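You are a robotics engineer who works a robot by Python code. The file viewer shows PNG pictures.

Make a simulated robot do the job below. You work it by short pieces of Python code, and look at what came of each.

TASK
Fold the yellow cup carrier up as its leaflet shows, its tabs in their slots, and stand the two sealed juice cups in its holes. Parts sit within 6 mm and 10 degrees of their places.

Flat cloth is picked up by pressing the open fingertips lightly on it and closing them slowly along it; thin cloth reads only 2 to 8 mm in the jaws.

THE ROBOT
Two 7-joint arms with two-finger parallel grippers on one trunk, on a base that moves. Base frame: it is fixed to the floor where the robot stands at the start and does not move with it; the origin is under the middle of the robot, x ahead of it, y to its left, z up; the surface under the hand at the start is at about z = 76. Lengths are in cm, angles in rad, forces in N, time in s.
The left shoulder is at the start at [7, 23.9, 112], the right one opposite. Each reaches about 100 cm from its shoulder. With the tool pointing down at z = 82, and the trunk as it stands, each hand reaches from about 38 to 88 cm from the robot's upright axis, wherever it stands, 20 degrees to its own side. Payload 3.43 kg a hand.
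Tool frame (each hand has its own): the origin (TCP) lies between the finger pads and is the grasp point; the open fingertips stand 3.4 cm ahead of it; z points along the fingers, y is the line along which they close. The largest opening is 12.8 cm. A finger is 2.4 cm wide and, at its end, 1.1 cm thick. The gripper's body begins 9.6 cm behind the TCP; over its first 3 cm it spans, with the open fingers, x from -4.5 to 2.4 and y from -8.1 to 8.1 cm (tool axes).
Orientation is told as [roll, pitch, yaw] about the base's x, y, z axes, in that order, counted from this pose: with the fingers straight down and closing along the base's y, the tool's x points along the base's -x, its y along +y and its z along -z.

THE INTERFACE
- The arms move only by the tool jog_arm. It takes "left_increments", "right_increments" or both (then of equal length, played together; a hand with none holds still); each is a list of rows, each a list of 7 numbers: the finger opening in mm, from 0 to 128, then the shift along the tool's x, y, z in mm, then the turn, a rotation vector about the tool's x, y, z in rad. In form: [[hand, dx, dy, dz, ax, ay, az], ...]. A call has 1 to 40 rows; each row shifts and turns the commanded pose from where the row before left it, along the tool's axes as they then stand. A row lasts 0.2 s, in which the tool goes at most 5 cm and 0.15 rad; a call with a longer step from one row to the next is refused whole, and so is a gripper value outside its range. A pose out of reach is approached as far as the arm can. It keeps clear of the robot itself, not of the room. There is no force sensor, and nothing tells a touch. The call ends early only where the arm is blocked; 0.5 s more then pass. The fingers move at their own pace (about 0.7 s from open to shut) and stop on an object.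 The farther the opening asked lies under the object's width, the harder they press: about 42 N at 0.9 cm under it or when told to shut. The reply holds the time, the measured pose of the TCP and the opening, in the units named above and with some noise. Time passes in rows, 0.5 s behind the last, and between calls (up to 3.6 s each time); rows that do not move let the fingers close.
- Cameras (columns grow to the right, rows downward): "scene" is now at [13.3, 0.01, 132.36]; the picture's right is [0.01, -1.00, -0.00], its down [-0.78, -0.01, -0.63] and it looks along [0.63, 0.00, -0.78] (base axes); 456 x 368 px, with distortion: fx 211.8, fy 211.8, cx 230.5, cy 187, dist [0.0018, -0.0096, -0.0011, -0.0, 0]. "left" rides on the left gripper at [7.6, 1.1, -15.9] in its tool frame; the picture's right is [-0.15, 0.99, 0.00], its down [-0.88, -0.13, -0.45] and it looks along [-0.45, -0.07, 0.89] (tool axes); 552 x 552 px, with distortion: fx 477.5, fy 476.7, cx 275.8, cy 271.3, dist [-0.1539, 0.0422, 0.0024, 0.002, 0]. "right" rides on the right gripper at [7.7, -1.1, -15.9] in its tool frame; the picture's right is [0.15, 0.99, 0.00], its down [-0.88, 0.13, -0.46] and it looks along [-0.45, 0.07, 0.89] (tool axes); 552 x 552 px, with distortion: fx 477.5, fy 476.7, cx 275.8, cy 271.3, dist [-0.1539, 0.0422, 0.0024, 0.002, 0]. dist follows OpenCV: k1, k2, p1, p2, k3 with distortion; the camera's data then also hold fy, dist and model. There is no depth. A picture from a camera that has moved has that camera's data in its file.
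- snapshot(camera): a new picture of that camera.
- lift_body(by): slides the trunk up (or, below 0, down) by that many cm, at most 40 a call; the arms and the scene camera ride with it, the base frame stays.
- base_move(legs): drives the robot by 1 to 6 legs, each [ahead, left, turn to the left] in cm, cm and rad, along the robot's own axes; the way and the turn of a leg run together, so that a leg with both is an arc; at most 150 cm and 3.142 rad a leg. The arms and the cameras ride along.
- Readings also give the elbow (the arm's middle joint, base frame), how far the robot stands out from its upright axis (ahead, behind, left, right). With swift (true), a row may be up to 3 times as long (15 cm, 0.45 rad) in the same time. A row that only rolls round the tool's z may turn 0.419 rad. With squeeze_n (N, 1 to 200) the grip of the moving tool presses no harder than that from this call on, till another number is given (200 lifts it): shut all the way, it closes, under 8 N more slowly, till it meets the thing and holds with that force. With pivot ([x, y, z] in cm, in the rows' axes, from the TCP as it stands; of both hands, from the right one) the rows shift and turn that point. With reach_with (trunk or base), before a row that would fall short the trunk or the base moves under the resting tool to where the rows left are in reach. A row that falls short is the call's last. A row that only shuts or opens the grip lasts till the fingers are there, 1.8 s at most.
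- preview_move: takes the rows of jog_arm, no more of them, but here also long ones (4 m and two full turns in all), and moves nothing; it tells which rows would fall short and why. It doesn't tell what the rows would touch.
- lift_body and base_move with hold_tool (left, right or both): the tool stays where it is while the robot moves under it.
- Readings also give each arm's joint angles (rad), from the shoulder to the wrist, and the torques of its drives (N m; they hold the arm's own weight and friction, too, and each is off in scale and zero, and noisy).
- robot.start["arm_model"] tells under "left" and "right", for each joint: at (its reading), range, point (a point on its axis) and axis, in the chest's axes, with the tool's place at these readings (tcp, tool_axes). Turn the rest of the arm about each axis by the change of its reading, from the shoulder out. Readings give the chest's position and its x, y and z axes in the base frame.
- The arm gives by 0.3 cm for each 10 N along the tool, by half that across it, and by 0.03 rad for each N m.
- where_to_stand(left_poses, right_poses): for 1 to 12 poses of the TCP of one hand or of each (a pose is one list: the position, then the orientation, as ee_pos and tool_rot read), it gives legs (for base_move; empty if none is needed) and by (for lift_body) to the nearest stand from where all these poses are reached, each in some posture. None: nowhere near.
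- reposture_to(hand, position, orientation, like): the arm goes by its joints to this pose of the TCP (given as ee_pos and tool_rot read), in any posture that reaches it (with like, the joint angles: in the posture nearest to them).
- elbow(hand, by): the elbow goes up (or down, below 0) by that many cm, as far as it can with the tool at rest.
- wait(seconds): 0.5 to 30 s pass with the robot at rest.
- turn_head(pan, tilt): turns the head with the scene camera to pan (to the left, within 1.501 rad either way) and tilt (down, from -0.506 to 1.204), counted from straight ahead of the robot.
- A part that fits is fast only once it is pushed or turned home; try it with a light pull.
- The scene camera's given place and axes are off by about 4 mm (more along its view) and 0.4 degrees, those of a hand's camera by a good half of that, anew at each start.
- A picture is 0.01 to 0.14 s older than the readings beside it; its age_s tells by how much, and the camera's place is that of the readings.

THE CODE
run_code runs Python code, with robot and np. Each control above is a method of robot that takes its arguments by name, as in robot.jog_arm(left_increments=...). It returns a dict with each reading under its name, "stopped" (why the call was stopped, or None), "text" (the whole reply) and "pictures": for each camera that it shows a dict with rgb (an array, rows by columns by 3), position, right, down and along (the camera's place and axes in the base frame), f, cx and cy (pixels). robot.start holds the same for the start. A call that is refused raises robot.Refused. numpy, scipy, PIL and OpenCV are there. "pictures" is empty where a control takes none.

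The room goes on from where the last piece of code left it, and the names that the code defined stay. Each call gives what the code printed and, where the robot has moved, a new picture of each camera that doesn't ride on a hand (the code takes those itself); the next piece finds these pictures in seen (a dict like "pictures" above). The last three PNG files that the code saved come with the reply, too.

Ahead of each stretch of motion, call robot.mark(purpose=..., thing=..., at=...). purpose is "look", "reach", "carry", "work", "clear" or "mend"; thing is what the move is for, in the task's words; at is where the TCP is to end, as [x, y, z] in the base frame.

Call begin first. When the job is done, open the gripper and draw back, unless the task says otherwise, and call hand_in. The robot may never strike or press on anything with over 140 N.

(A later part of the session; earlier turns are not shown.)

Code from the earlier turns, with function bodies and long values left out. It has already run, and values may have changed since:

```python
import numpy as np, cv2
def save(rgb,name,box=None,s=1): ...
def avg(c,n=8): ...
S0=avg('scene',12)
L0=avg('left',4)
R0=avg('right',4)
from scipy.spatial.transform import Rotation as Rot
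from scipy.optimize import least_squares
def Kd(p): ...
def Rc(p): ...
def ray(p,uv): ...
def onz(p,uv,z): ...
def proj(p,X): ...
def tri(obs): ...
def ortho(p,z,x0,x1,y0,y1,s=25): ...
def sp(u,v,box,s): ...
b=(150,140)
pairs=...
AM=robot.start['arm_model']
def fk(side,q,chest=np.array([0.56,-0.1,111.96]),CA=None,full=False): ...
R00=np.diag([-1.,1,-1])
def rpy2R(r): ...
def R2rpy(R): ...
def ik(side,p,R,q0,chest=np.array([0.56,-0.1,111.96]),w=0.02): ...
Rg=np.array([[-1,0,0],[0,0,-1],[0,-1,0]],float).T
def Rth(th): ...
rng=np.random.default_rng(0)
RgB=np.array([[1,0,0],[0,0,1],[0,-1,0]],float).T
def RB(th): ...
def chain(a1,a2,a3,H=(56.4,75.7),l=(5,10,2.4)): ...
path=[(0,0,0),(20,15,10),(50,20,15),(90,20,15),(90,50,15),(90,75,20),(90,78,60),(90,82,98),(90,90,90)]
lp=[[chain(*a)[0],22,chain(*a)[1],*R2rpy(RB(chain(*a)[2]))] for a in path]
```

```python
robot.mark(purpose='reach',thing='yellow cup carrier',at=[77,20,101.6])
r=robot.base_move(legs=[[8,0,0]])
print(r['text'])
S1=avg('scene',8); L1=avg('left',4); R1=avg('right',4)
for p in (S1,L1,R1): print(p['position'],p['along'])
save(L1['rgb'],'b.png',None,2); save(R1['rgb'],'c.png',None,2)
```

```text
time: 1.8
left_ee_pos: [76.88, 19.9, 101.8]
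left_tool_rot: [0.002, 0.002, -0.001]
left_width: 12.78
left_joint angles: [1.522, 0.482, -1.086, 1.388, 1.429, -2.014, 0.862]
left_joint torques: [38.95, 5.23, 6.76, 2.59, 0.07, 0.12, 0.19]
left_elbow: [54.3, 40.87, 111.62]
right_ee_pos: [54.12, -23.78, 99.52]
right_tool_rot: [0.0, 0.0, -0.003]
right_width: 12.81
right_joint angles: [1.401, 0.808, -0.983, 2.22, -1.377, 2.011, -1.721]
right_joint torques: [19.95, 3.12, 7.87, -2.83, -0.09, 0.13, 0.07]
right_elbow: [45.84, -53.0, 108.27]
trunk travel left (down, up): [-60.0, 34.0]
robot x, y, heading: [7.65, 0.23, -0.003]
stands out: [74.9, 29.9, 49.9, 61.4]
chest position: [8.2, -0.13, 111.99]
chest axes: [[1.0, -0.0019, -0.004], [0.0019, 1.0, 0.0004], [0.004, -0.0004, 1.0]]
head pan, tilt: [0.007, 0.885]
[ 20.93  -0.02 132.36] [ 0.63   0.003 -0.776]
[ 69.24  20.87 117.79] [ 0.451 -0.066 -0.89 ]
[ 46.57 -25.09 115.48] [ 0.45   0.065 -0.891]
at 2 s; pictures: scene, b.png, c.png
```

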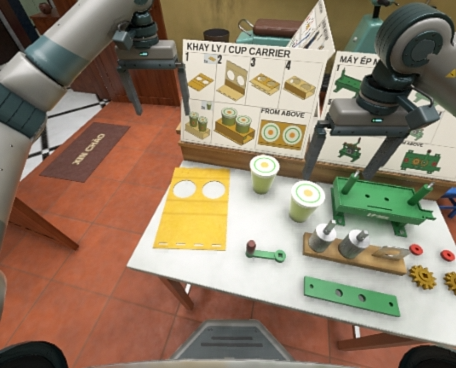

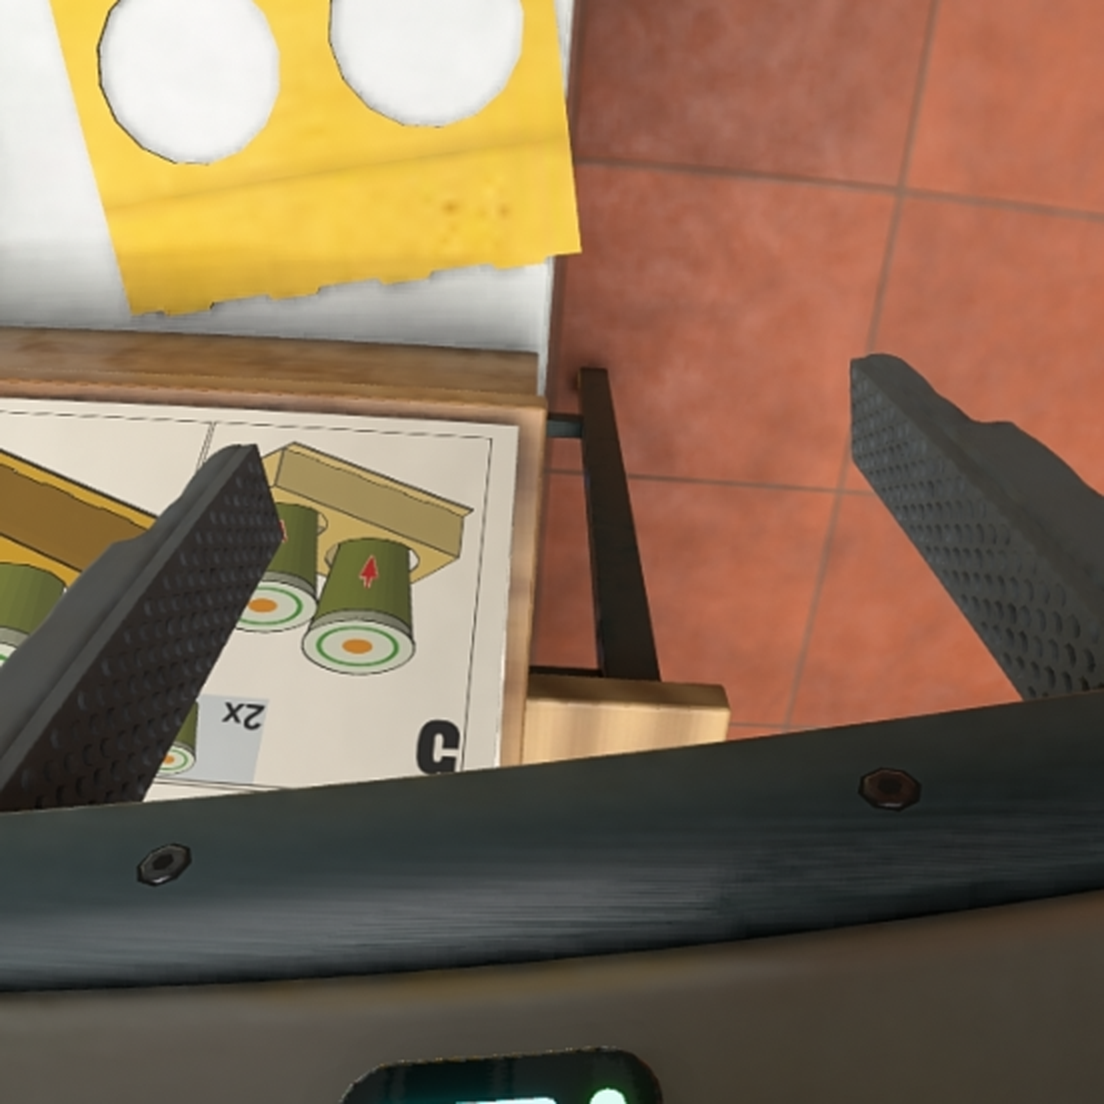

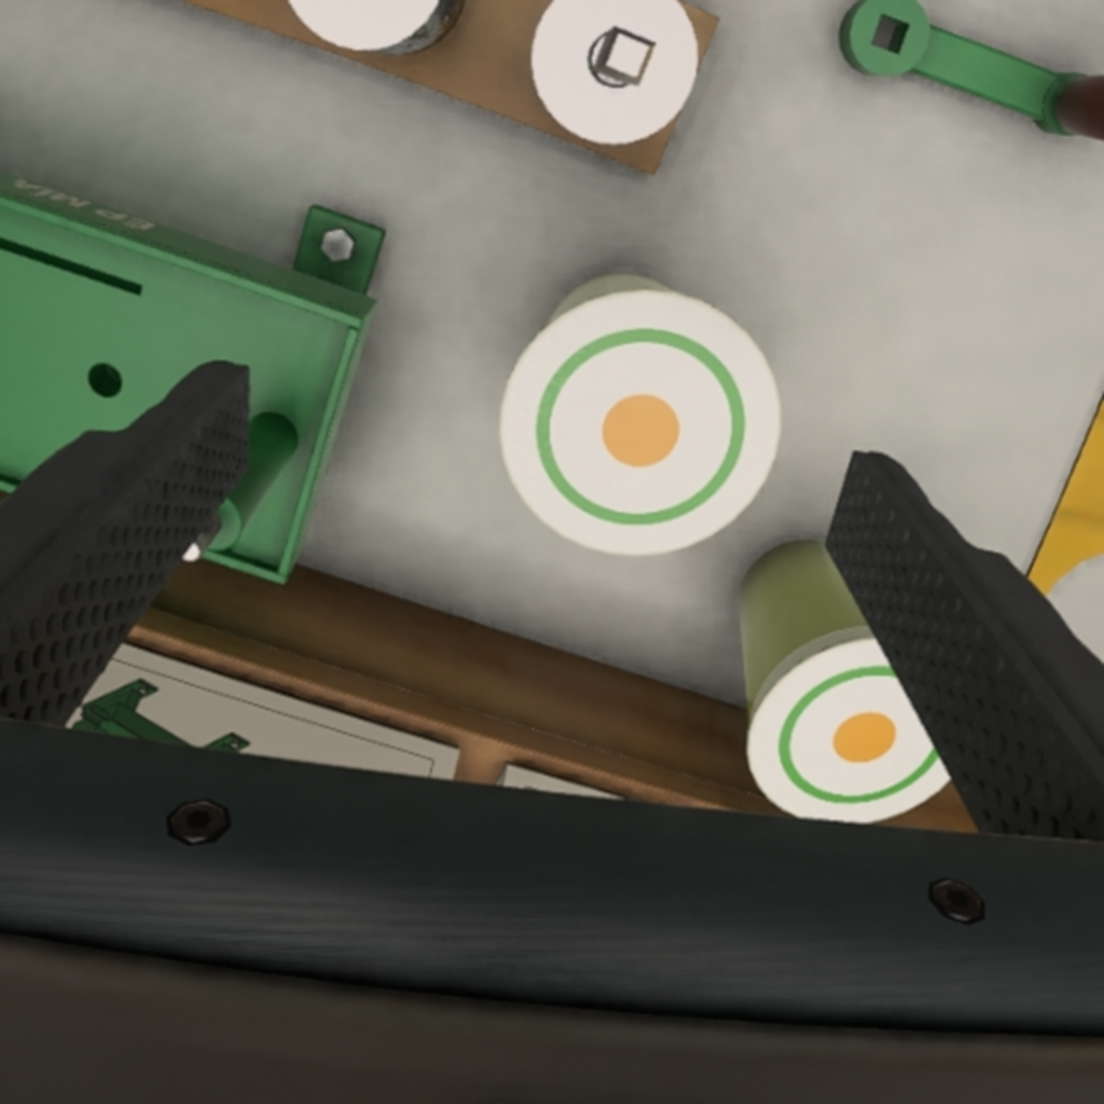

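```python
def avg(c,n=8):
    ps=[robot.snapshot(camera=c) for i in range(n)]
    pp=[x['pictures'][c] for x in ps]
    p=dict(pp[-1])
    for k in ['rgb','position','right','down','along']: p[k]=np.mean([np.asarray(x[k],float) for x in pp],0)
    p['sd']=np.std([x['position'] for x in pp],0)
    p['last']=ps[-1]; p['all']=ps
    return p
S1=avg('scene',10); L1=avg('left',10); R1=avg('right',10)
print(L1['sd'],R1['sd'],S1['sd'],L1['last'].keys()); print(L1['last']['text'])
for p in (S1,L1,R1): print(p['position'],p['along'])
Z=lambda u,v:sp(u,v,(0,0),2)
print('farL',tri([(L0,sp(960,160,(60,170),4)),(L1,Z(581,252))]))
print('farR',tri([(L0,sp(117,257,(60,170),4)),(L1,Z(131,315))]))
print('cup2',tri([(R0,Z(596,634)),(R1,Z(640.5,430.5))]))
print('crank',tri([(R0,Z(838,235)),(R1,Z(890,33))]))
print('bolt',tri([(R0,Z(323,423)),(R1,Z(337,244))]))
save(ortho(L1,75.6,60,85,-5,25,36),'a.png'); save(ortho(S1,75.6,38,82,-5,30,24),'b.png')
```

```text
[0. 0. 0.] [0. 0. 0.] [0. 0. 0.] dict_keys(['stopped', 'text', 'taken', 'pictures'])
taken
[ 20.93  -0.02 132.36] [ 0.63   0.003 -0.776]
[ 69.24  20.87 117.79] [ 0.451 -0.066 -0.89 ]
[ 46.57 -25.09 115.48] [ 0.45   0.065 -0.891]
farL (array([76.654, 21.136, 75.805]), [array([-0.6,  0.1]), array([ 0.7, -0.1])])
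farR (array([76.016,  0.596, 75.839]), [array([-1.3,  0.4]), array([ 1.4, -0.4])])
cup2 (array([ 56.704, -20.739,  86.69 ]), [array([-0.4, -0.1]), array([0.5, 0.1])])
crank (array([ 42.951, -12.896,  77.11 ]), [array([-0., -0.]), array([0., 0.])])
bolt (array([ 53.94 , -32.659,  77.021]), [array([-0.4, -0. ]), array([0.4, 0. ])])
at 2 s; pictures: a.png, b.png
```

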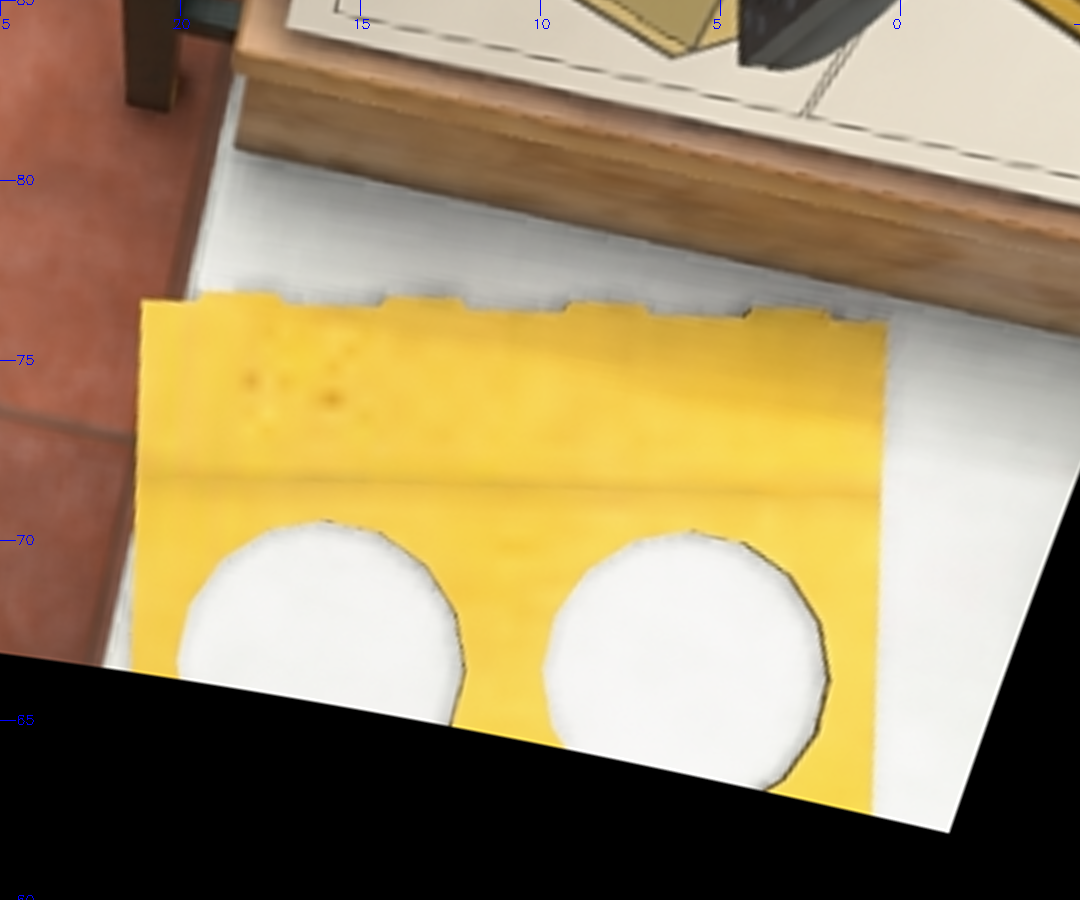

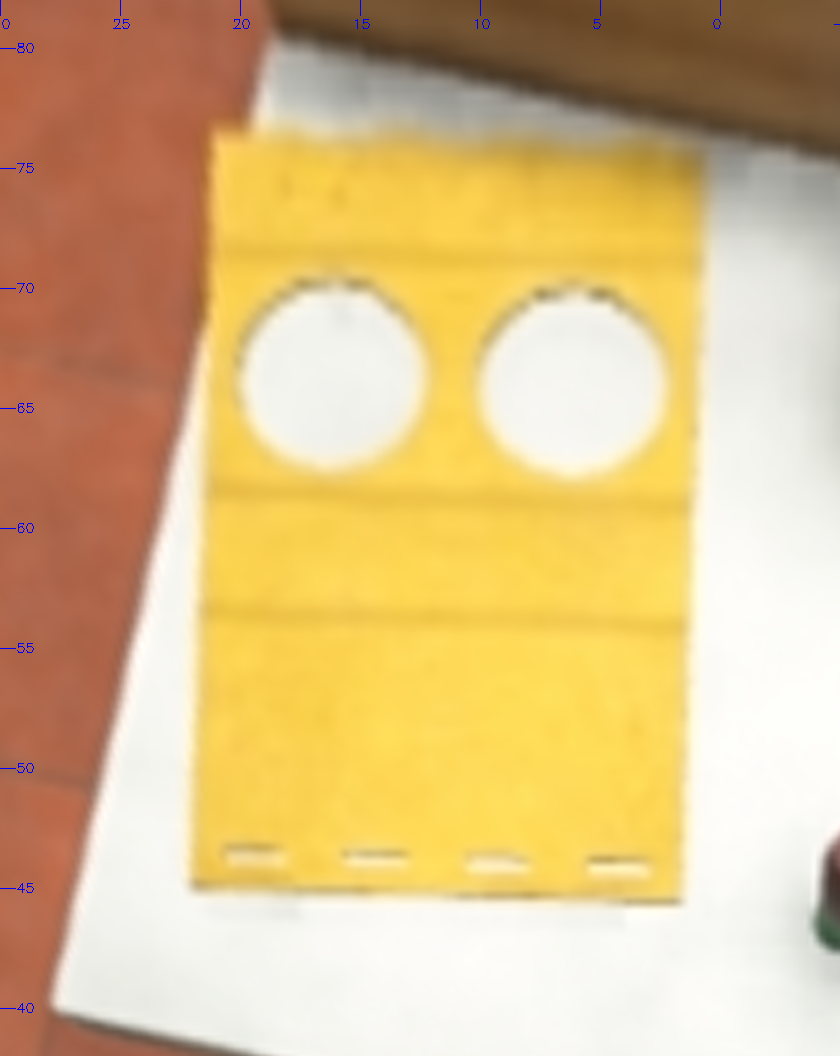

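```python
def toolcam(p,pos,rot):
    R=rpy2R(rot); q=dict(p); q['position']=R.T@(p['position']-np.array(pos))
    for k in ['right','down','along']: q[k]=R.T@p[k]
    return q
tR=toolcam(R1,r['right_ee_pos'],r['right_tool_rot']); tL=toolcam(L1,r['left_ee_pos'],r['left_tool_rot'])
tR['position']=np.array([7.7,-1.1,-15.9]); tL['position']=np.array([7.6,1.1,-15.9])
def onplane(p,uv,n,d):
    v=ray(p,uv);o=p['position'];n=np.array(n,float); return o+v*((d-o@n)/(v@n))[:,None]
for nm,t,pts in [('R',tR,[(249,367),(249,466),(854,452),(827,543)]),('L',tL,[(257,444),(284,537),(850,360),(853,459)])]:
    print(nm,onz(t,[Z(*a) for a in pts],3.4))
    print(proj(t,[[1.2,-6.4,3.4],[-1.2,-6.4,3.4],[1.2,6.4,3.4],[-1.2,6.4,3.4]])*2+.5)
print(onplane(tR,[Z(*a) for a in [(249,367),(225,360),(200,366),(165,397),(120,430),(85,432),(40,470),(0,498)]],[1,0,0],1.2))
save(R1['rgb'],'a.png',(0,160,150,370),5)

from scipy.spatial.transform import Slerp
YAW=np.radians(-1.6); Rz=Rot.from_rotvec([0,0,YAW]).as_matrix()
CMD={'left':[np.array(r['left_ee_pos']),rpy2R(r['left_tool_rot']),128.],'right':[np.array(r['right_ee_pos']),rpy2R(r['right_tool_rot']),128.]}
def ease(n): 
    t=np.arange(1,n+1)/n; return 0.5*t+0.5*(3*t**2-2*t**3)
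def seg(a,b,n,e=True):
    out=[];rv=Rot.from_matrix(a[1].T@b[1]).as_rotvec()
    for t in (ease(n) if e else np.arange(1,n+1)/n):
        out.append([a[0]+(np.array(b[0])-a[0])*t,a[1]@Rot.from_rotvec(rv*t).as_matrix(),a[2]+(b[2]-a[2])*t])
    return out
def rows(start,poses):
    out=[];p,R=start[0],start[1]
    for q in poses:
        out.append([float(np.clip(q[2],0,128))]+list(map(float,10*R.T@(q[0]-p)))+list(map(float,Rot.from_matrix(R.T@q[1]).as_rotvec()))); p,R=q[0],q[1]
    return out
LOG=[]
def go(left=None,right=None,preview=False,**kw):
    n=max(len(left or []),len(right or [])); a={}
    for s,ps in (('left',left),('right',right)):
        if ps:
            ps=ps+[ps[-1]]*(n-len(ps)); a[s+'_increments']=rows(CMD[s],ps)
    if preview: return robot.preview_move(**a)
    res=robot.jog_arm(**a,**kw)
    for s,ps in (('left',left),('right',right)):
        if ps: CMD[s]=[np.array(ps[-1][0]),ps[-1][1],ps[-1][2]]
    LOG.append(res); rep(res); return res
def rep(res):
    print('t',res['time'],'stopped',res['stopped'],'chest',res['chest position'])
    for s in ('left','right'):
        Rm=rpy2R(res[s+'_tool_rot'])
        print(s,'pos',res[s+'_ee_pos'],'err',np.array(res[s+'_ee_pos'])-CMD[s][0],'rot err',Rot.from_matrix(Rm@CMD[s][1].T).as_rotvec(),'w',res[s+'_width'],'elbow',res[s+'_elbow'])
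        print('    q',res[s+'_joint angles'],'tau',res[s+'_joint torques'])
al=np.radians(45)
Rhold=Rz@np.array([[0,np.cos(al),np.sin(al)],[1,0,0],[0,np.sin(al),-np.cos(al)]]).T
print(np.linalg.det(Rhold))
pr=seg(CMD['right'],[np.array([51.3,-1.5,87.0]),Rhold,20],16)
res=go(right=pr,preview=True); print(res['text'])
```

```text
R [[ 1.177 -6.633  3.4  ]
 [-1.116 -6.602  3.4  ]
 [ 1.143  6.564  3.4  ]
 [-1.13   6.572  3.4  ]]
[[259.776 367.287]
 [257.864 470.607]
 [847.655 448.534]
 [819.059 544.722]]
L [[ 1.15  -6.418  3.4  ]
 [-1.168 -6.434  3.4  ]
 [ 1.16   6.478  3.4  ]
 [-1.126  6.508  3.4  ]]
[[257.153 441.765]
 [285.748 538.019]
 [846.327 358.631]
 [848.242 462.675]]
[[ 1.2   -6.614  3.332]
 [ 1.2   -7.221  3.603]
 [ 1.2   -7.572  3.014]
 [ 1.2   -7.567  0.98 ]
 [ 1.2   -7.693 -0.853]
 [ 1.2   -8.211 -1.121]
 [ 1.2   -8.2   -2.79 ]
 [ 1.2   -8.293 -3.869]]
1.0000000000000002
every row is in reach
at 2 s; pictures: scene, a.png
```

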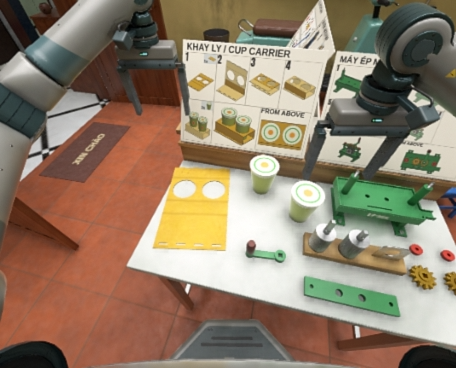

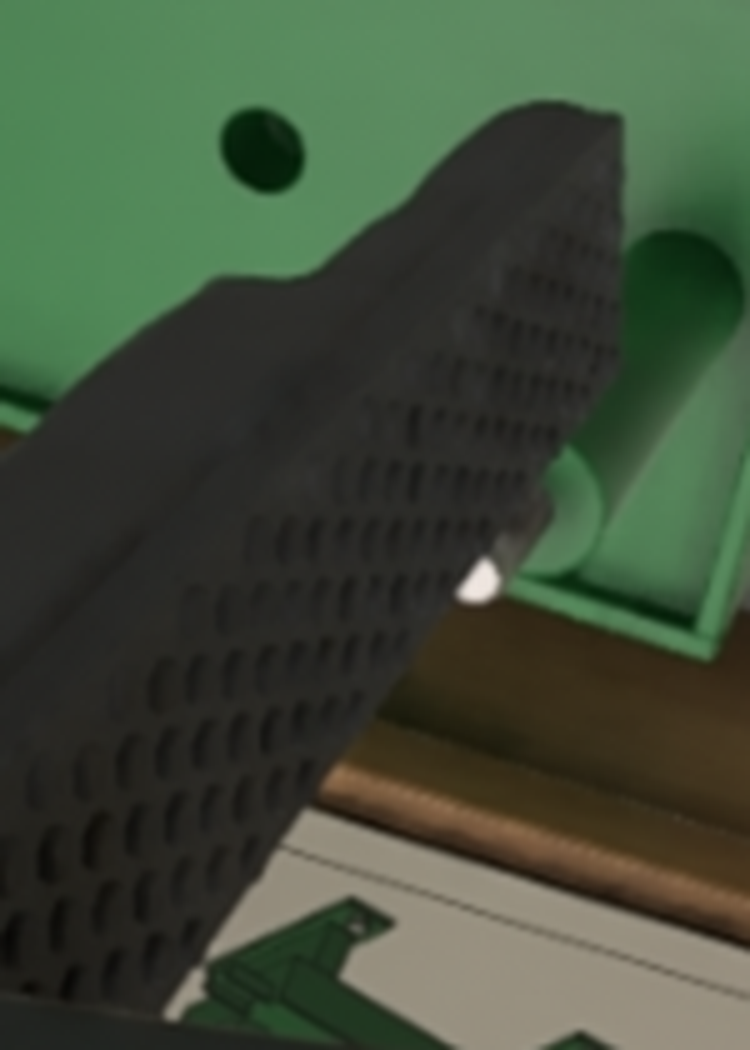

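```python
be=np.radians(55)
zl=np.array([0,-np.sin(be),-np.cos(be)]); xl=np.array([0,-np.cos(be),np.sin(be)])
Rmid=Rz@np.array([xl,np.cross(zl,xl),zl]).T
pl=seg(CMD['left'],[np.array([72.5,28.5,86.0]),Rmid,30],18)
pr=seg(CMD['right'],[np.array([51.3,-1.0,87.0]),Rhold,20],18)
print(go(left=pl,right=pr,preview=True)['text'])
print(np.abs(np.array(rows(CMD['left'],pl))[:,4:]).max(),np.linalg.norm(np.array(rows(CMD['left'],pl))[:,4:],axis=1).max())
robot.mark(purpose='reach',thing='yellow cup carrier',at=[72.5,28.5,86.0])
res=go(left=pl,right=pr)
L2=avg('left',4); R2=avg('right',4)
for p in (L2,R2): print(p['position'],p['along'])
save(L2['rgb'],'b.png',None,2); save(R2['rgb'],'c.png',None,2)
```

```text
every row is in reach
0.09782914034497207 0.12219800770298224
t 6.7 stopped None chest [8.12, 0.08, 111.67]
left pos [72.41, 28.47, 85.97] err [-0.09 -0.03 -0.03] rot err [-0.001  0.002 -0.005] w 3.01 elbow [40.26, 57.12, 101.07]
    q [1.122, 0.944, -1.157, 1.358, 2.248, -1.293, 1.752] tau [30.52, 8.87, 7.2, 4.14, 1.18, 0.3, 0.23]
right pos [51.24, -1.02, 87.04] err [-0.06 -0.02  0.04] rot err [0.004 0.001 0.002] w 1.97 elbow [45.15, -50.61, 97.15]
    q [1.101, 0.74, -1.26, 2.332, -1.808, 1.002, -0.042] tau [18.5, 4.13, 9.16, 0.84, 0.12, -0.57, 0.15]
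[ 71.55  37.28 101.43] [ 0.05  -0.473 -0.88 ]
[ 49.83  -7.03 103.74] [ 0.074  0.311 -0.948]
at 7 s; pictures: scene, b.png, c.png
```

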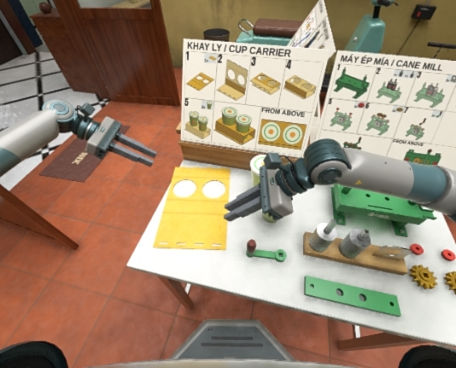

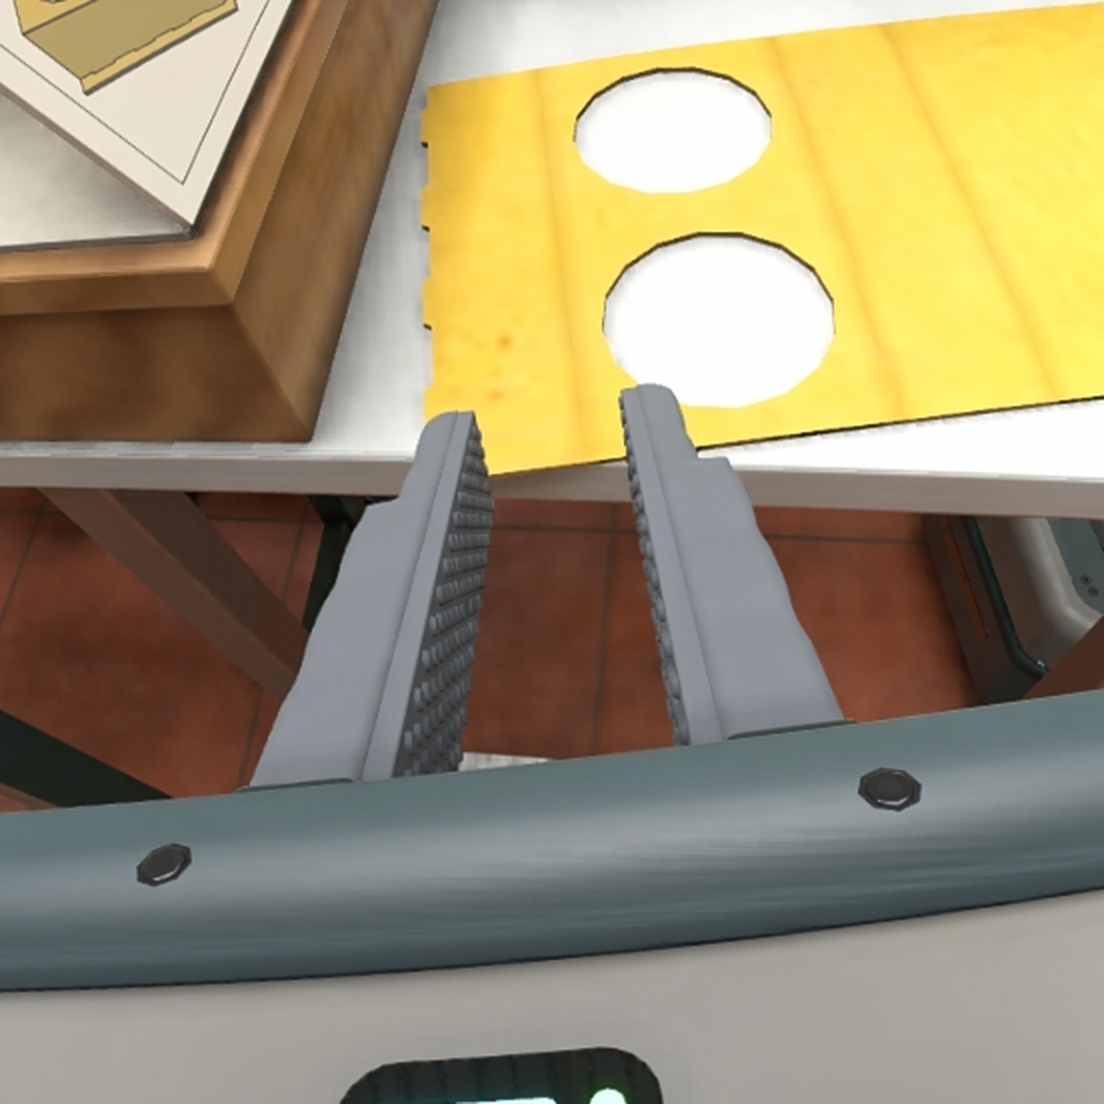

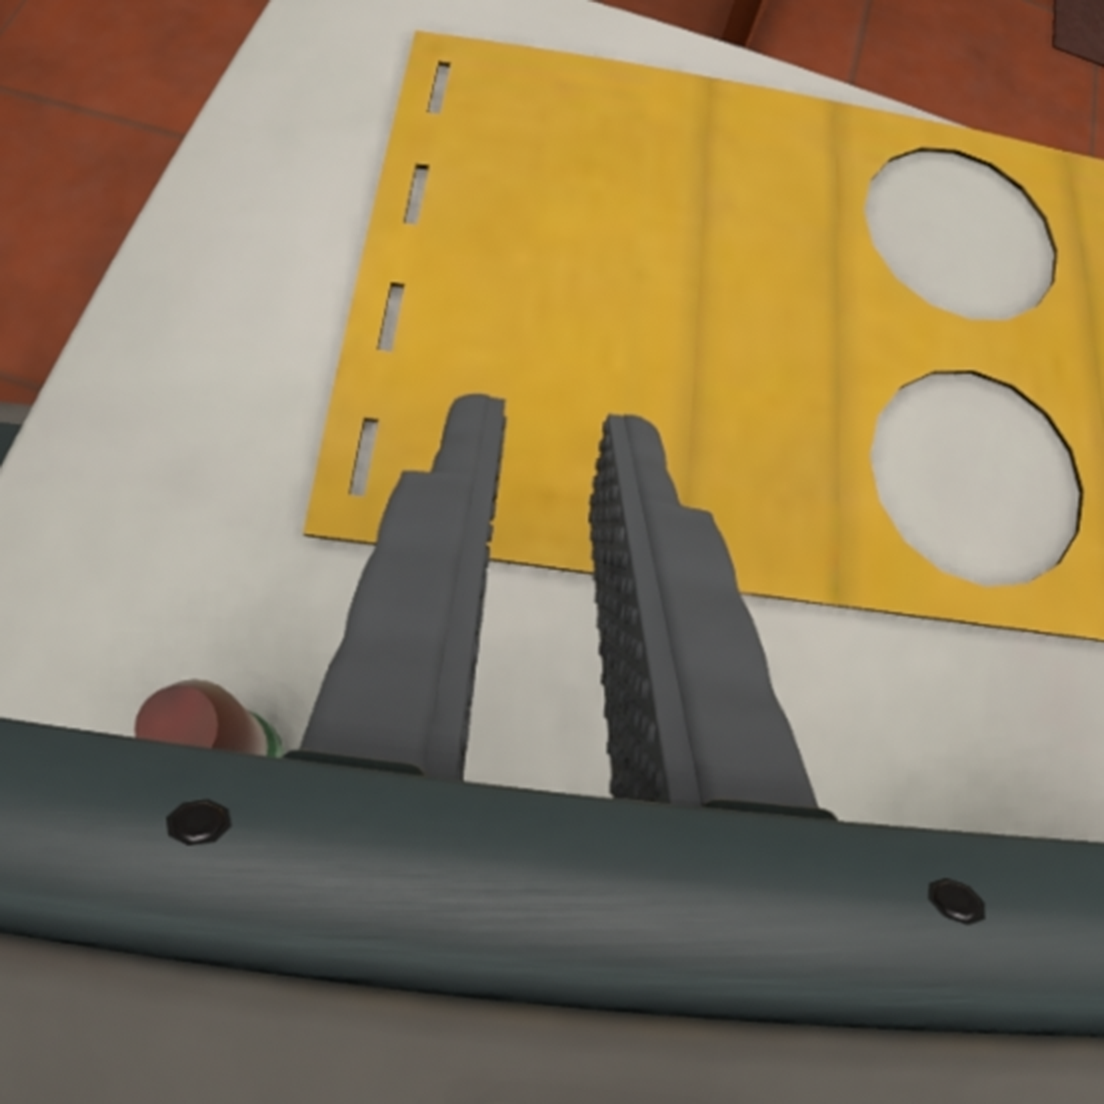

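```python
def gray(p): return np.asarray(p['rgb'],float)
def yel(p):
    a=gray(p); return (a[...,0]+a[...,1])/2-a[...,2]
from scipy.ndimage import map_coordinates
def samp(p,X,img=None):
    uv=proj(p,X); img=yel(p) if img is None else img
    return map_coordinates(img,[uv[:,1],uv[:,0]],order=1,mode='nearest')
def circfit(p,c,z,r0=3.95,angs=None):
    pts=[]
    for a in (np.linspace(0,2*np.pi,64,endpoint=False) if angs is None else angs):
        rr=np.linspace(r0-.7,r0+.7,57); X=np.c_[c[0]+rr*np.cos(a),c[1]+rr*np.sin(a),np.full(57,z)]
        uv=proj(p,X)
        if uv.min()<1 or uv.max()>550: continue
        v=samp(p,X); lo,hi=v[:6].mean(),v[-6:].mean()
        if hi-lo<60: continue
        i=np.argmax(v>(lo+hi)/2); t=((lo+hi)/2-v[i-1])/(v[i]-v[i-1]); pts.append(X[i-1]+t*(X[i]-X[i-1]))
    pts=np.array(pts)
    s=least_squares(lambda q:np.hypot(pts[:,0]-q[0],pts[:,1]-q[1])-q[2],[c[0],c[1],r0],loss='soft_l1',f_scale=.05)
    return s.x,len(pts)
for z in (75.5,75.8,76.1):
    print(z)
    for nm,p in [('L0',L0),('L1',L1),('L2',L2),('R2',R2),('S1',S1)]:
        print('  ',nm,circfit(p,(66.6,16.2),z),circfit(p,(66.3,6.2),z))
save(ortho(L2,75.8,52,84,-3,27,34),'a.png'); save(ortho(R2,75.8,42,74,-3,27,34),'b.png')
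```

```text
75.5
   L0 (array([66.611, 16.215,  3.959]), 64) (array([66.335,  6.078,  3.951]), 64)
   L1 (array([66.549, 16.089,  3.969]), 36) (array([66.263,  5.925,  3.955]), 44)
   L2 (array([66.258, 15.442,  4.006]), 35) (array([65.925,  5.121,  4.004]), 23)
   R2 (array([66.942, 16.715,  4.022]), 53) (array([66.66 ,  6.405,  4.03 ]), 64)
   S1 (array([66.534, 16.209,  3.94 ]), 64) (array([66.232,  6.182,  3.942]), 64)
75.8
   L0 (array([66.575, 16.249,  3.931]), 64) (array([66.301,  6.184,  3.923]), 64)
   L1 (array([66.568, 16.123,  3.941]), 36) (array([66.285,  6.03 ,  3.928]), 44)
   L2 (array([66.315, 15.678,  3.957]), 54) (array([65.987,  5.483,  3.961]), 34)
   R2 (array([66.779, 16.496,  3.983]), 64) (array([66.487,  6.265,  3.992]), 64)
   S1 (array([66.422, 16.168,  3.931]), 64) (array([66.116,  6.168,  3.934]), 64)
76.1
   L0 (array([66.538, 16.283,  3.903]), 64) (array([66.267,  6.29 ,  3.895]), 64)
   L1 (array([66.587, 16.157,  3.913]), 36) (array([66.306,  6.135,  3.9  ]), 44)
   L2 (array([66.356, 15.89 ,  3.922]), 58) (array([66.044,  5.814,  3.915]), 64)
   R2 (array([66.597, 16.246,  3.941]), 64) (array([66.305,  6.123,  3.949]), 64)
   S1 (array([66.325, 16.13 ,  3.924]), 64) (array([66.02 ,  6.156,  3.928]), 64)
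at 7 s; pictures: a.png, b.png
```

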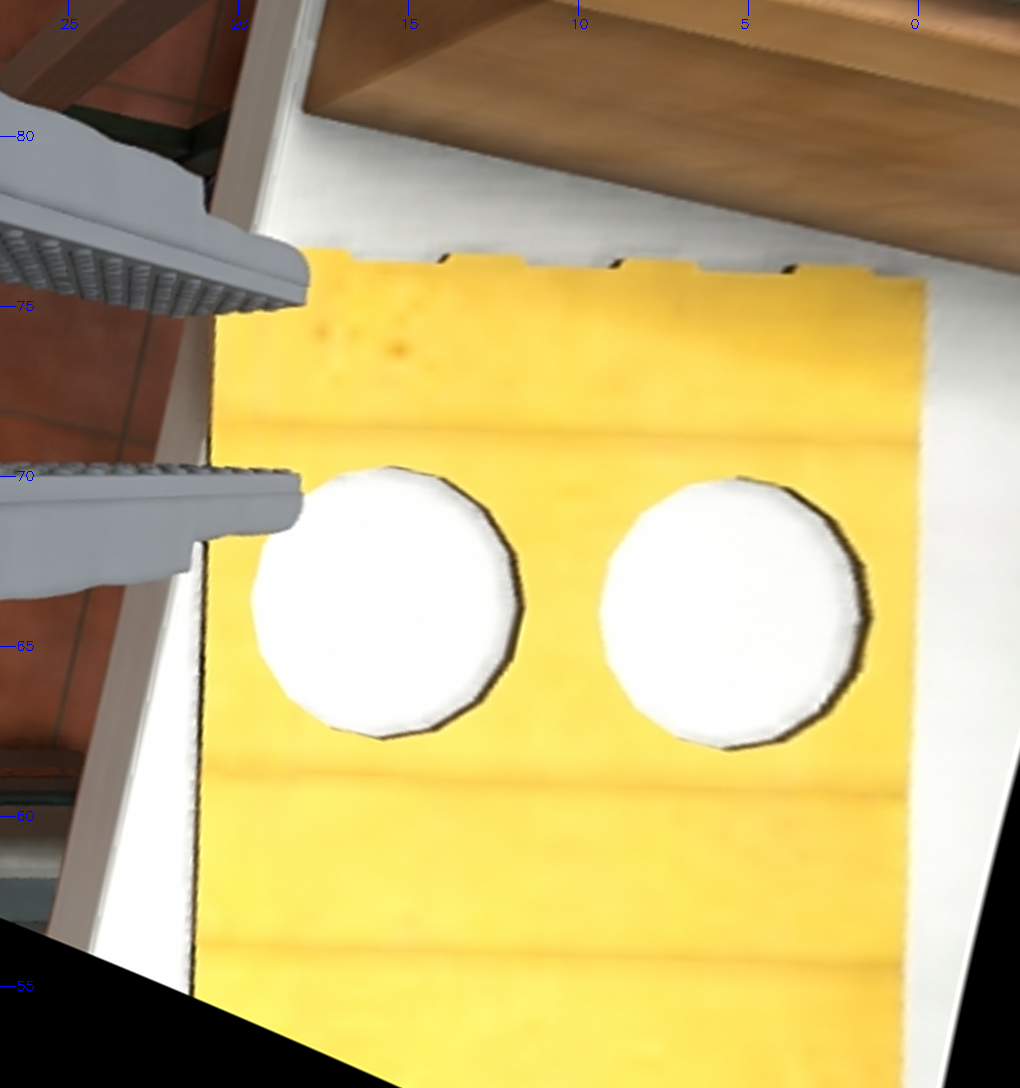

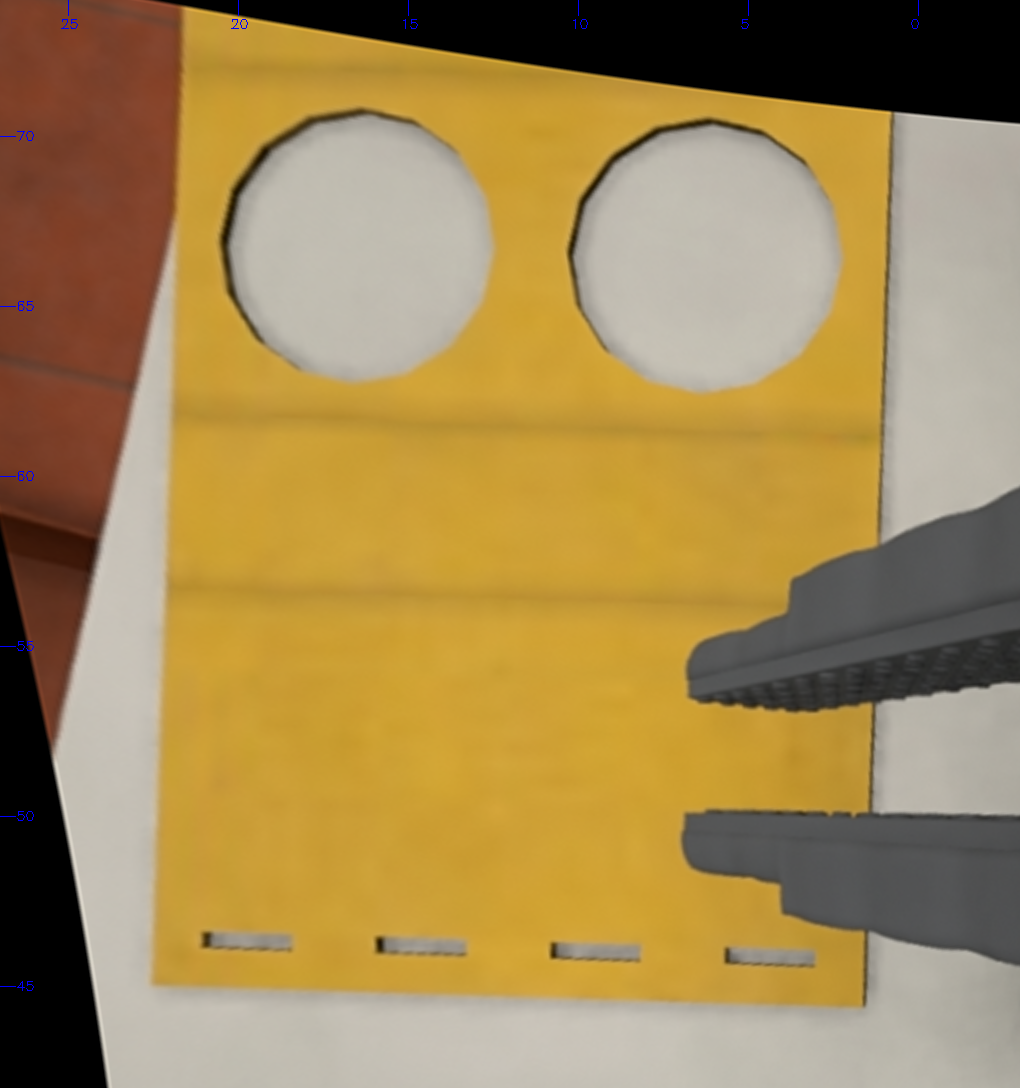

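```python
ZT=76.25
cs={}
for nm,p in [('L0',L0),('L1',L1),('L2',L2),('R2',R2)]:
    a=circfit(p,(66.5,16.2),ZT)[0]; b=circfit(p,(66.3,6.2),ZT)[0]; cs[nm]=(a,b)
    print(nm,a,b,'mid',(a+b)[:2]/2,'d',np.hypot(*(a-b)[:2]),'yaw',np.degrees(-np.arctan2(a[0]-b[0],a[1]-b[1])))
def prof(p,org,u0,u1,v0,v1,z=ZT,img=None,alongv=False,n=None):
    us=np.arange(u0,u1,0.02); vs=np.linspace(v0,v1,30)
    U,V=np.meshgrid(us,vs,indexing='ij')
    if alongv: U,V=V,U
    X=np.c_[U.ravel(),V.ravel(),np.zeros(U.size)]@Rz.T+np.array([org[0],org[1],z])
    return us,samp(p,X,img).reshape(U.shape).mean(1)
def cross(us,v):
    m=(np.median(v[:5])+np.median(v[-5:]))/2; i=np.argmax((v>m)!=(v[0]>m)); return round(us[i-1]+0.02*(m-v[i-1])/(v[i]-v[i-1]),3)
def valley(us,v):
    from scipy.ndimage import gaussian_filter1d
    v=v-np.linspace(v[0],v[-1],len(v)); return round(us[np.argmin(gaussian_filter1d(v,3))],3)
for nm,p in [('L0',L0),('L1',L1),('L2',L2),('R2',R2)]:
    org=(cs[nm][0]+cs[nm][1])[:2]/2; g=gray(p).mean(2); print(nm)
    for lab,u in [('c1',-10.1),('c2',-5.1),('c3',5.1)]:
        print('  ',lab,[valley(*prof(p,org,u-.7,u+.7,v-2,v+2,img=g)) for v in (-2,5)])
    if nm!='R2':
        print('   end',[cross(*prof(p,org,9.3,10.7,v-.5,v+.5)) for v in (-5,0,5)],'tab',[cross(*prof(p,org,9.3,10.7,v-.5,v+.5)) for v in (-2.5,2.5)])
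    else:
        print('   near',[cross(*prof(p,org,-22.2,-20.8,v-.5,v+.5)) for v in (-9,-5,0,5,9)])
        print('   slot',[(cross(*prof(p,org,-20.9,-20.15,v-.5,v+.5)),cross(*prof(p,org,-20.3,-19.5,v-.5,v+.5))) for v in (-7.7,-2.5,2.5,7.7)])
    print('   sides',[(cross(*prof(p,org,-11,-9.5,u-.5,u+.5,alongv=True)),cross(*prof(p,org,9.5,11,u-.5,u+.5,alongv=True))) for u in ((-20,-8,0) if nm=='R2' else (0,6.5))])
save(L2['rgb'],'a.png',(130,170,450,300),4)
save(ortho(L1,76.0,68,82,15,25,70),'b.png')
```

```text
L0 [66.521 16.301  3.889] [66.249  6.343  3.88 ] mid [66.385 11.322] d 9.961189325739243 yaw -1.5620409048029396
L1 [66.598 16.174  3.898] [66.316  6.188  3.886] mid [66.457 11.181] d 9.990317885735204 yaw -1.6143531767973271
L2 [66.384 16.013  3.9  ] [66.066  5.98   3.894] mid [66.225 10.996] d 10.037718920688382 yaw -1.8125534446434803
R2 [66.506 16.119  3.919] [66.214  6.05   3.927] mid [66.36  11.085] d 10.073107973347467 yaw -1.6607017843332048
L0
   c1 [np.float64(-9.88), np.float64(-9.88)]
   c2 [np.float64(-5.04), np.float64(-4.94)]
   c3 [np.float64(5.06), np.float64(5.04)]
   end [np.float64(9.777), np.float64(9.767), np.float64(9.78)] tab [np.float64(10.071), np.float64(10.067)]
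   sides [(np.float64(-10.169), np.float64(10.13)), (np.float64(-10.154), np.float64(10.16))]
L1
   c1 [np.float64(-10.8), np.float64(-10.4)]
   c2 [np.float64(-5.34), np.float64(-5.44)]
   c3 [np.float64(5.04), np.float64(5.06)]
   end [np.float64(9.792), np.float64(9.797), np.float64(9.803)] tab [np.float64(10.088), np.float64(10.095)]
   sides [(np.float64(-10.196), np.float64(10.166)), (np.float64(-10.209), np.float64(10.181))]
L2
   c1 [np.float64(-10.02), np.float64(-10.02)]
   c2 [np.float64(-5.1), np.float64(-4.96)]
   c3 [np.float64(5.06), np.float64(5.08)]
   end [np.float64(9.819), np.float64(9.851), np.float64(9.869)] tab [np.float64(10.138), np.float64(10.148)]
   sides [(np.float64(-10.274), np.float64(10.258)), (np.float64(-10.263), np.float64(10.231))]
R2
   c1 [np.float64(-10.02), np.float64(-10.04)]
   c2 [np.float64(-5.1), np.float64(-5.0)]
   c3 [np.float64(5.08), np.float64(5.1)]
   near [np.float64(-21.604), np.float64(-21.589), np.float64(-21.571), np.float64(-21.556), np.float64(-21.542)]
   slot [(np.float64(-20.47), np.float64(-19.982)), (np.float64(-20.455), np.float64(-19.964)), (np.float64(-20.437), np.float64(-19.943)), (np.float64(-20.431), np.float64(-19.929))]
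   sides [(np.float64(-10.208), np.float64(10.376)), (np.float64(-10.241), np.float64(10.288)), (np.float64(-10.282), np.float64(10.219))]
at 7 s; pictures: a.png, b.png
```

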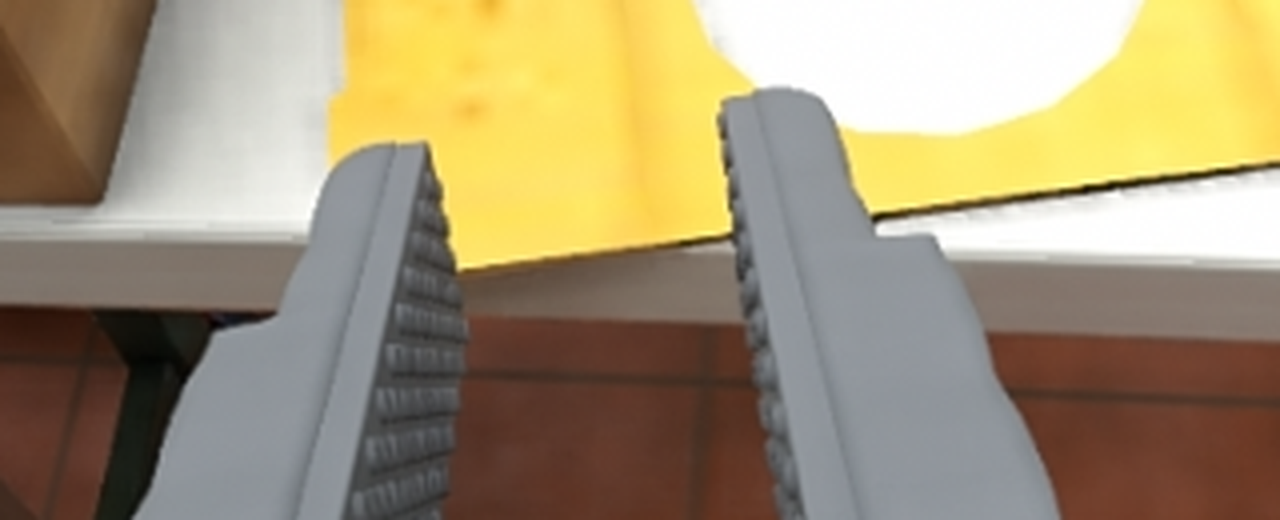

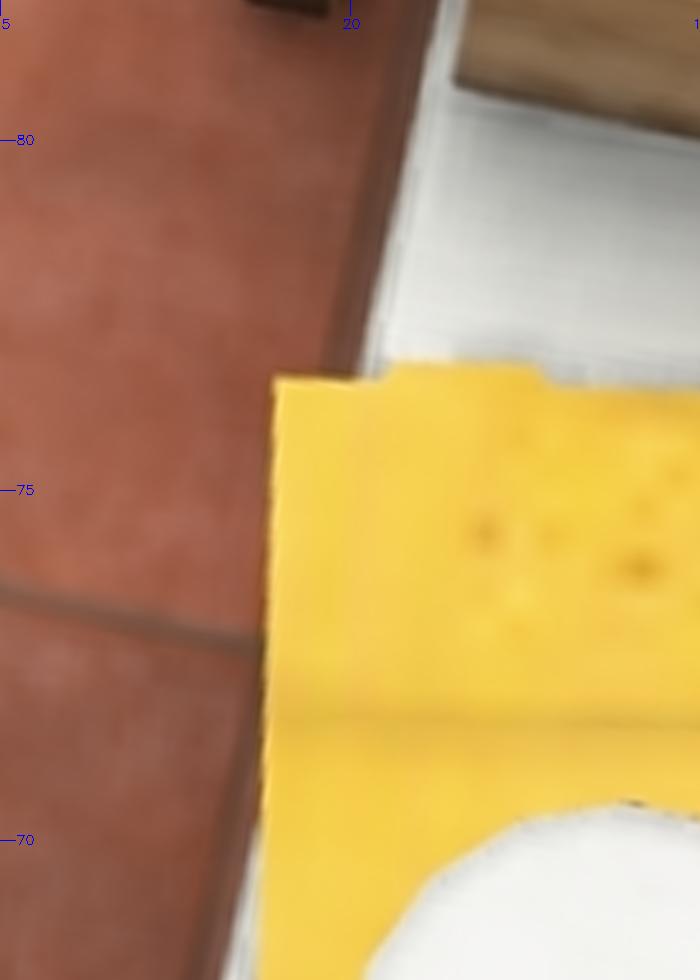

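```python
YAW=np.radians(-1.7); Rz=Rot.from_rotvec([0,0,YAW]).as_matrix()
C0=np.array([66.35,11.1,0.])
def W(u,v,z): return C0+Rz@np.array([u,v,z])
def UV(X): return (np.array(X)-C0)@Rz
Rhold=Rz@np.array([[0,np.cos(al),np.sin(al)],[1,0,0],[0,np.sin(al),-np.cos(al)]]).T
def RL(th): return Rz@RB(np.radians(th))
hold=W(-14.8,-9.45,76.2)-Rhold@np.array([-1.17,0,3.4]); print(hold)
robot.mark(purpose='reach',thing='yellow cup carrier, base panel',at=list(map(float,hold)))
res=robot.elbow(hand='right',by=9); rep(res)
pl=seg(CMD['left'],[W(9.3,10.22+1.6+3.4,76.8),RL(0),25],17)
pr=seg(CMD['right'],[hold+[0,0,1.0],Rhold,20],12)
print(go(left=pl,right=pr,preview=True)['text'],np.linalg.norm(np.array(rows(CMD['left'],pl))[:,4:],axis=1).max())
res=go(left=pl,right=pr)
L3=avg('left',4); R3=avg('right',4)
for p in (L3,R3): print(p['position'],p['along'])
save(L3['rgb'],'b.png',None,2); save(R3['rgb'],'c.png',None,2)
```

```text
[51.229  0.517 79.431]
t 7.9 stopped None chest [8.03, 0.07, 111.79]
left pos [72.4, 28.51, 85.99] err [-0.1   0.01 -0.01] rot err [-0.001  0.003 -0.006] w 3.01 elbow [40.15, 56.66, 101.26]
    q [1.121, 0.944, -1.157, 1.356, 2.248, -1.293, 1.749] tau [31.57, 9.37, 7.55, 4.84, 1.14, 0.29, 0.3]
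right pos [51.27, -1.01, 87.03] err [-0.03 -0.01  0.03] rot err [ 0.001 -0.    -0.001] w 1.97 elbow [47.15, -51.33, 105.92]
    q [1.391, 0.768, -1.623, 2.332, -1.819, 0.744, 0.04] tau [20.09, 2.06, 8.74, 0.31, 0.1, -0.7, 0.08]
every row is in reach 0.12203622448986122
t 12.5 stopped None chest [7.79, 0.05, 111.67]
left pos [76.03, 26.14, 76.76] err [-0.067  0.103 -0.04 ] rot err [ 0.001 -0.004 -0.004] w 2.48 elbow [46.06, 43.86, 90.26]
    q [0.92, 0.543, -0.969, 0.525, 2.618, -1.693, 2.775] tau [34.95, 8.92, 3.82, 5.05, 1.24, -0.45, 0.19]
right pos [51.3, 0.15, 81.99] err [ 0.071 -0.367  1.559] rot err [-0.098 -0.037 -0.029] w 1.97 elbow [48.71, -48.44, 102.67]
    q [1.321, 0.686, -1.655, 2.307, -2.026, 0.843, 0.169] tau [7.98, 4.45, -3.04, -6.21, -0.32, 1.36, 0.19]
[84.08 41.73 78.18] [-0.48  -0.874 -0.072]
[49.19 -4.04 99.1 ] [ 0.12   0.213 -0.97 ]
at 13 s; pictures: scene, b.png, c.png
```

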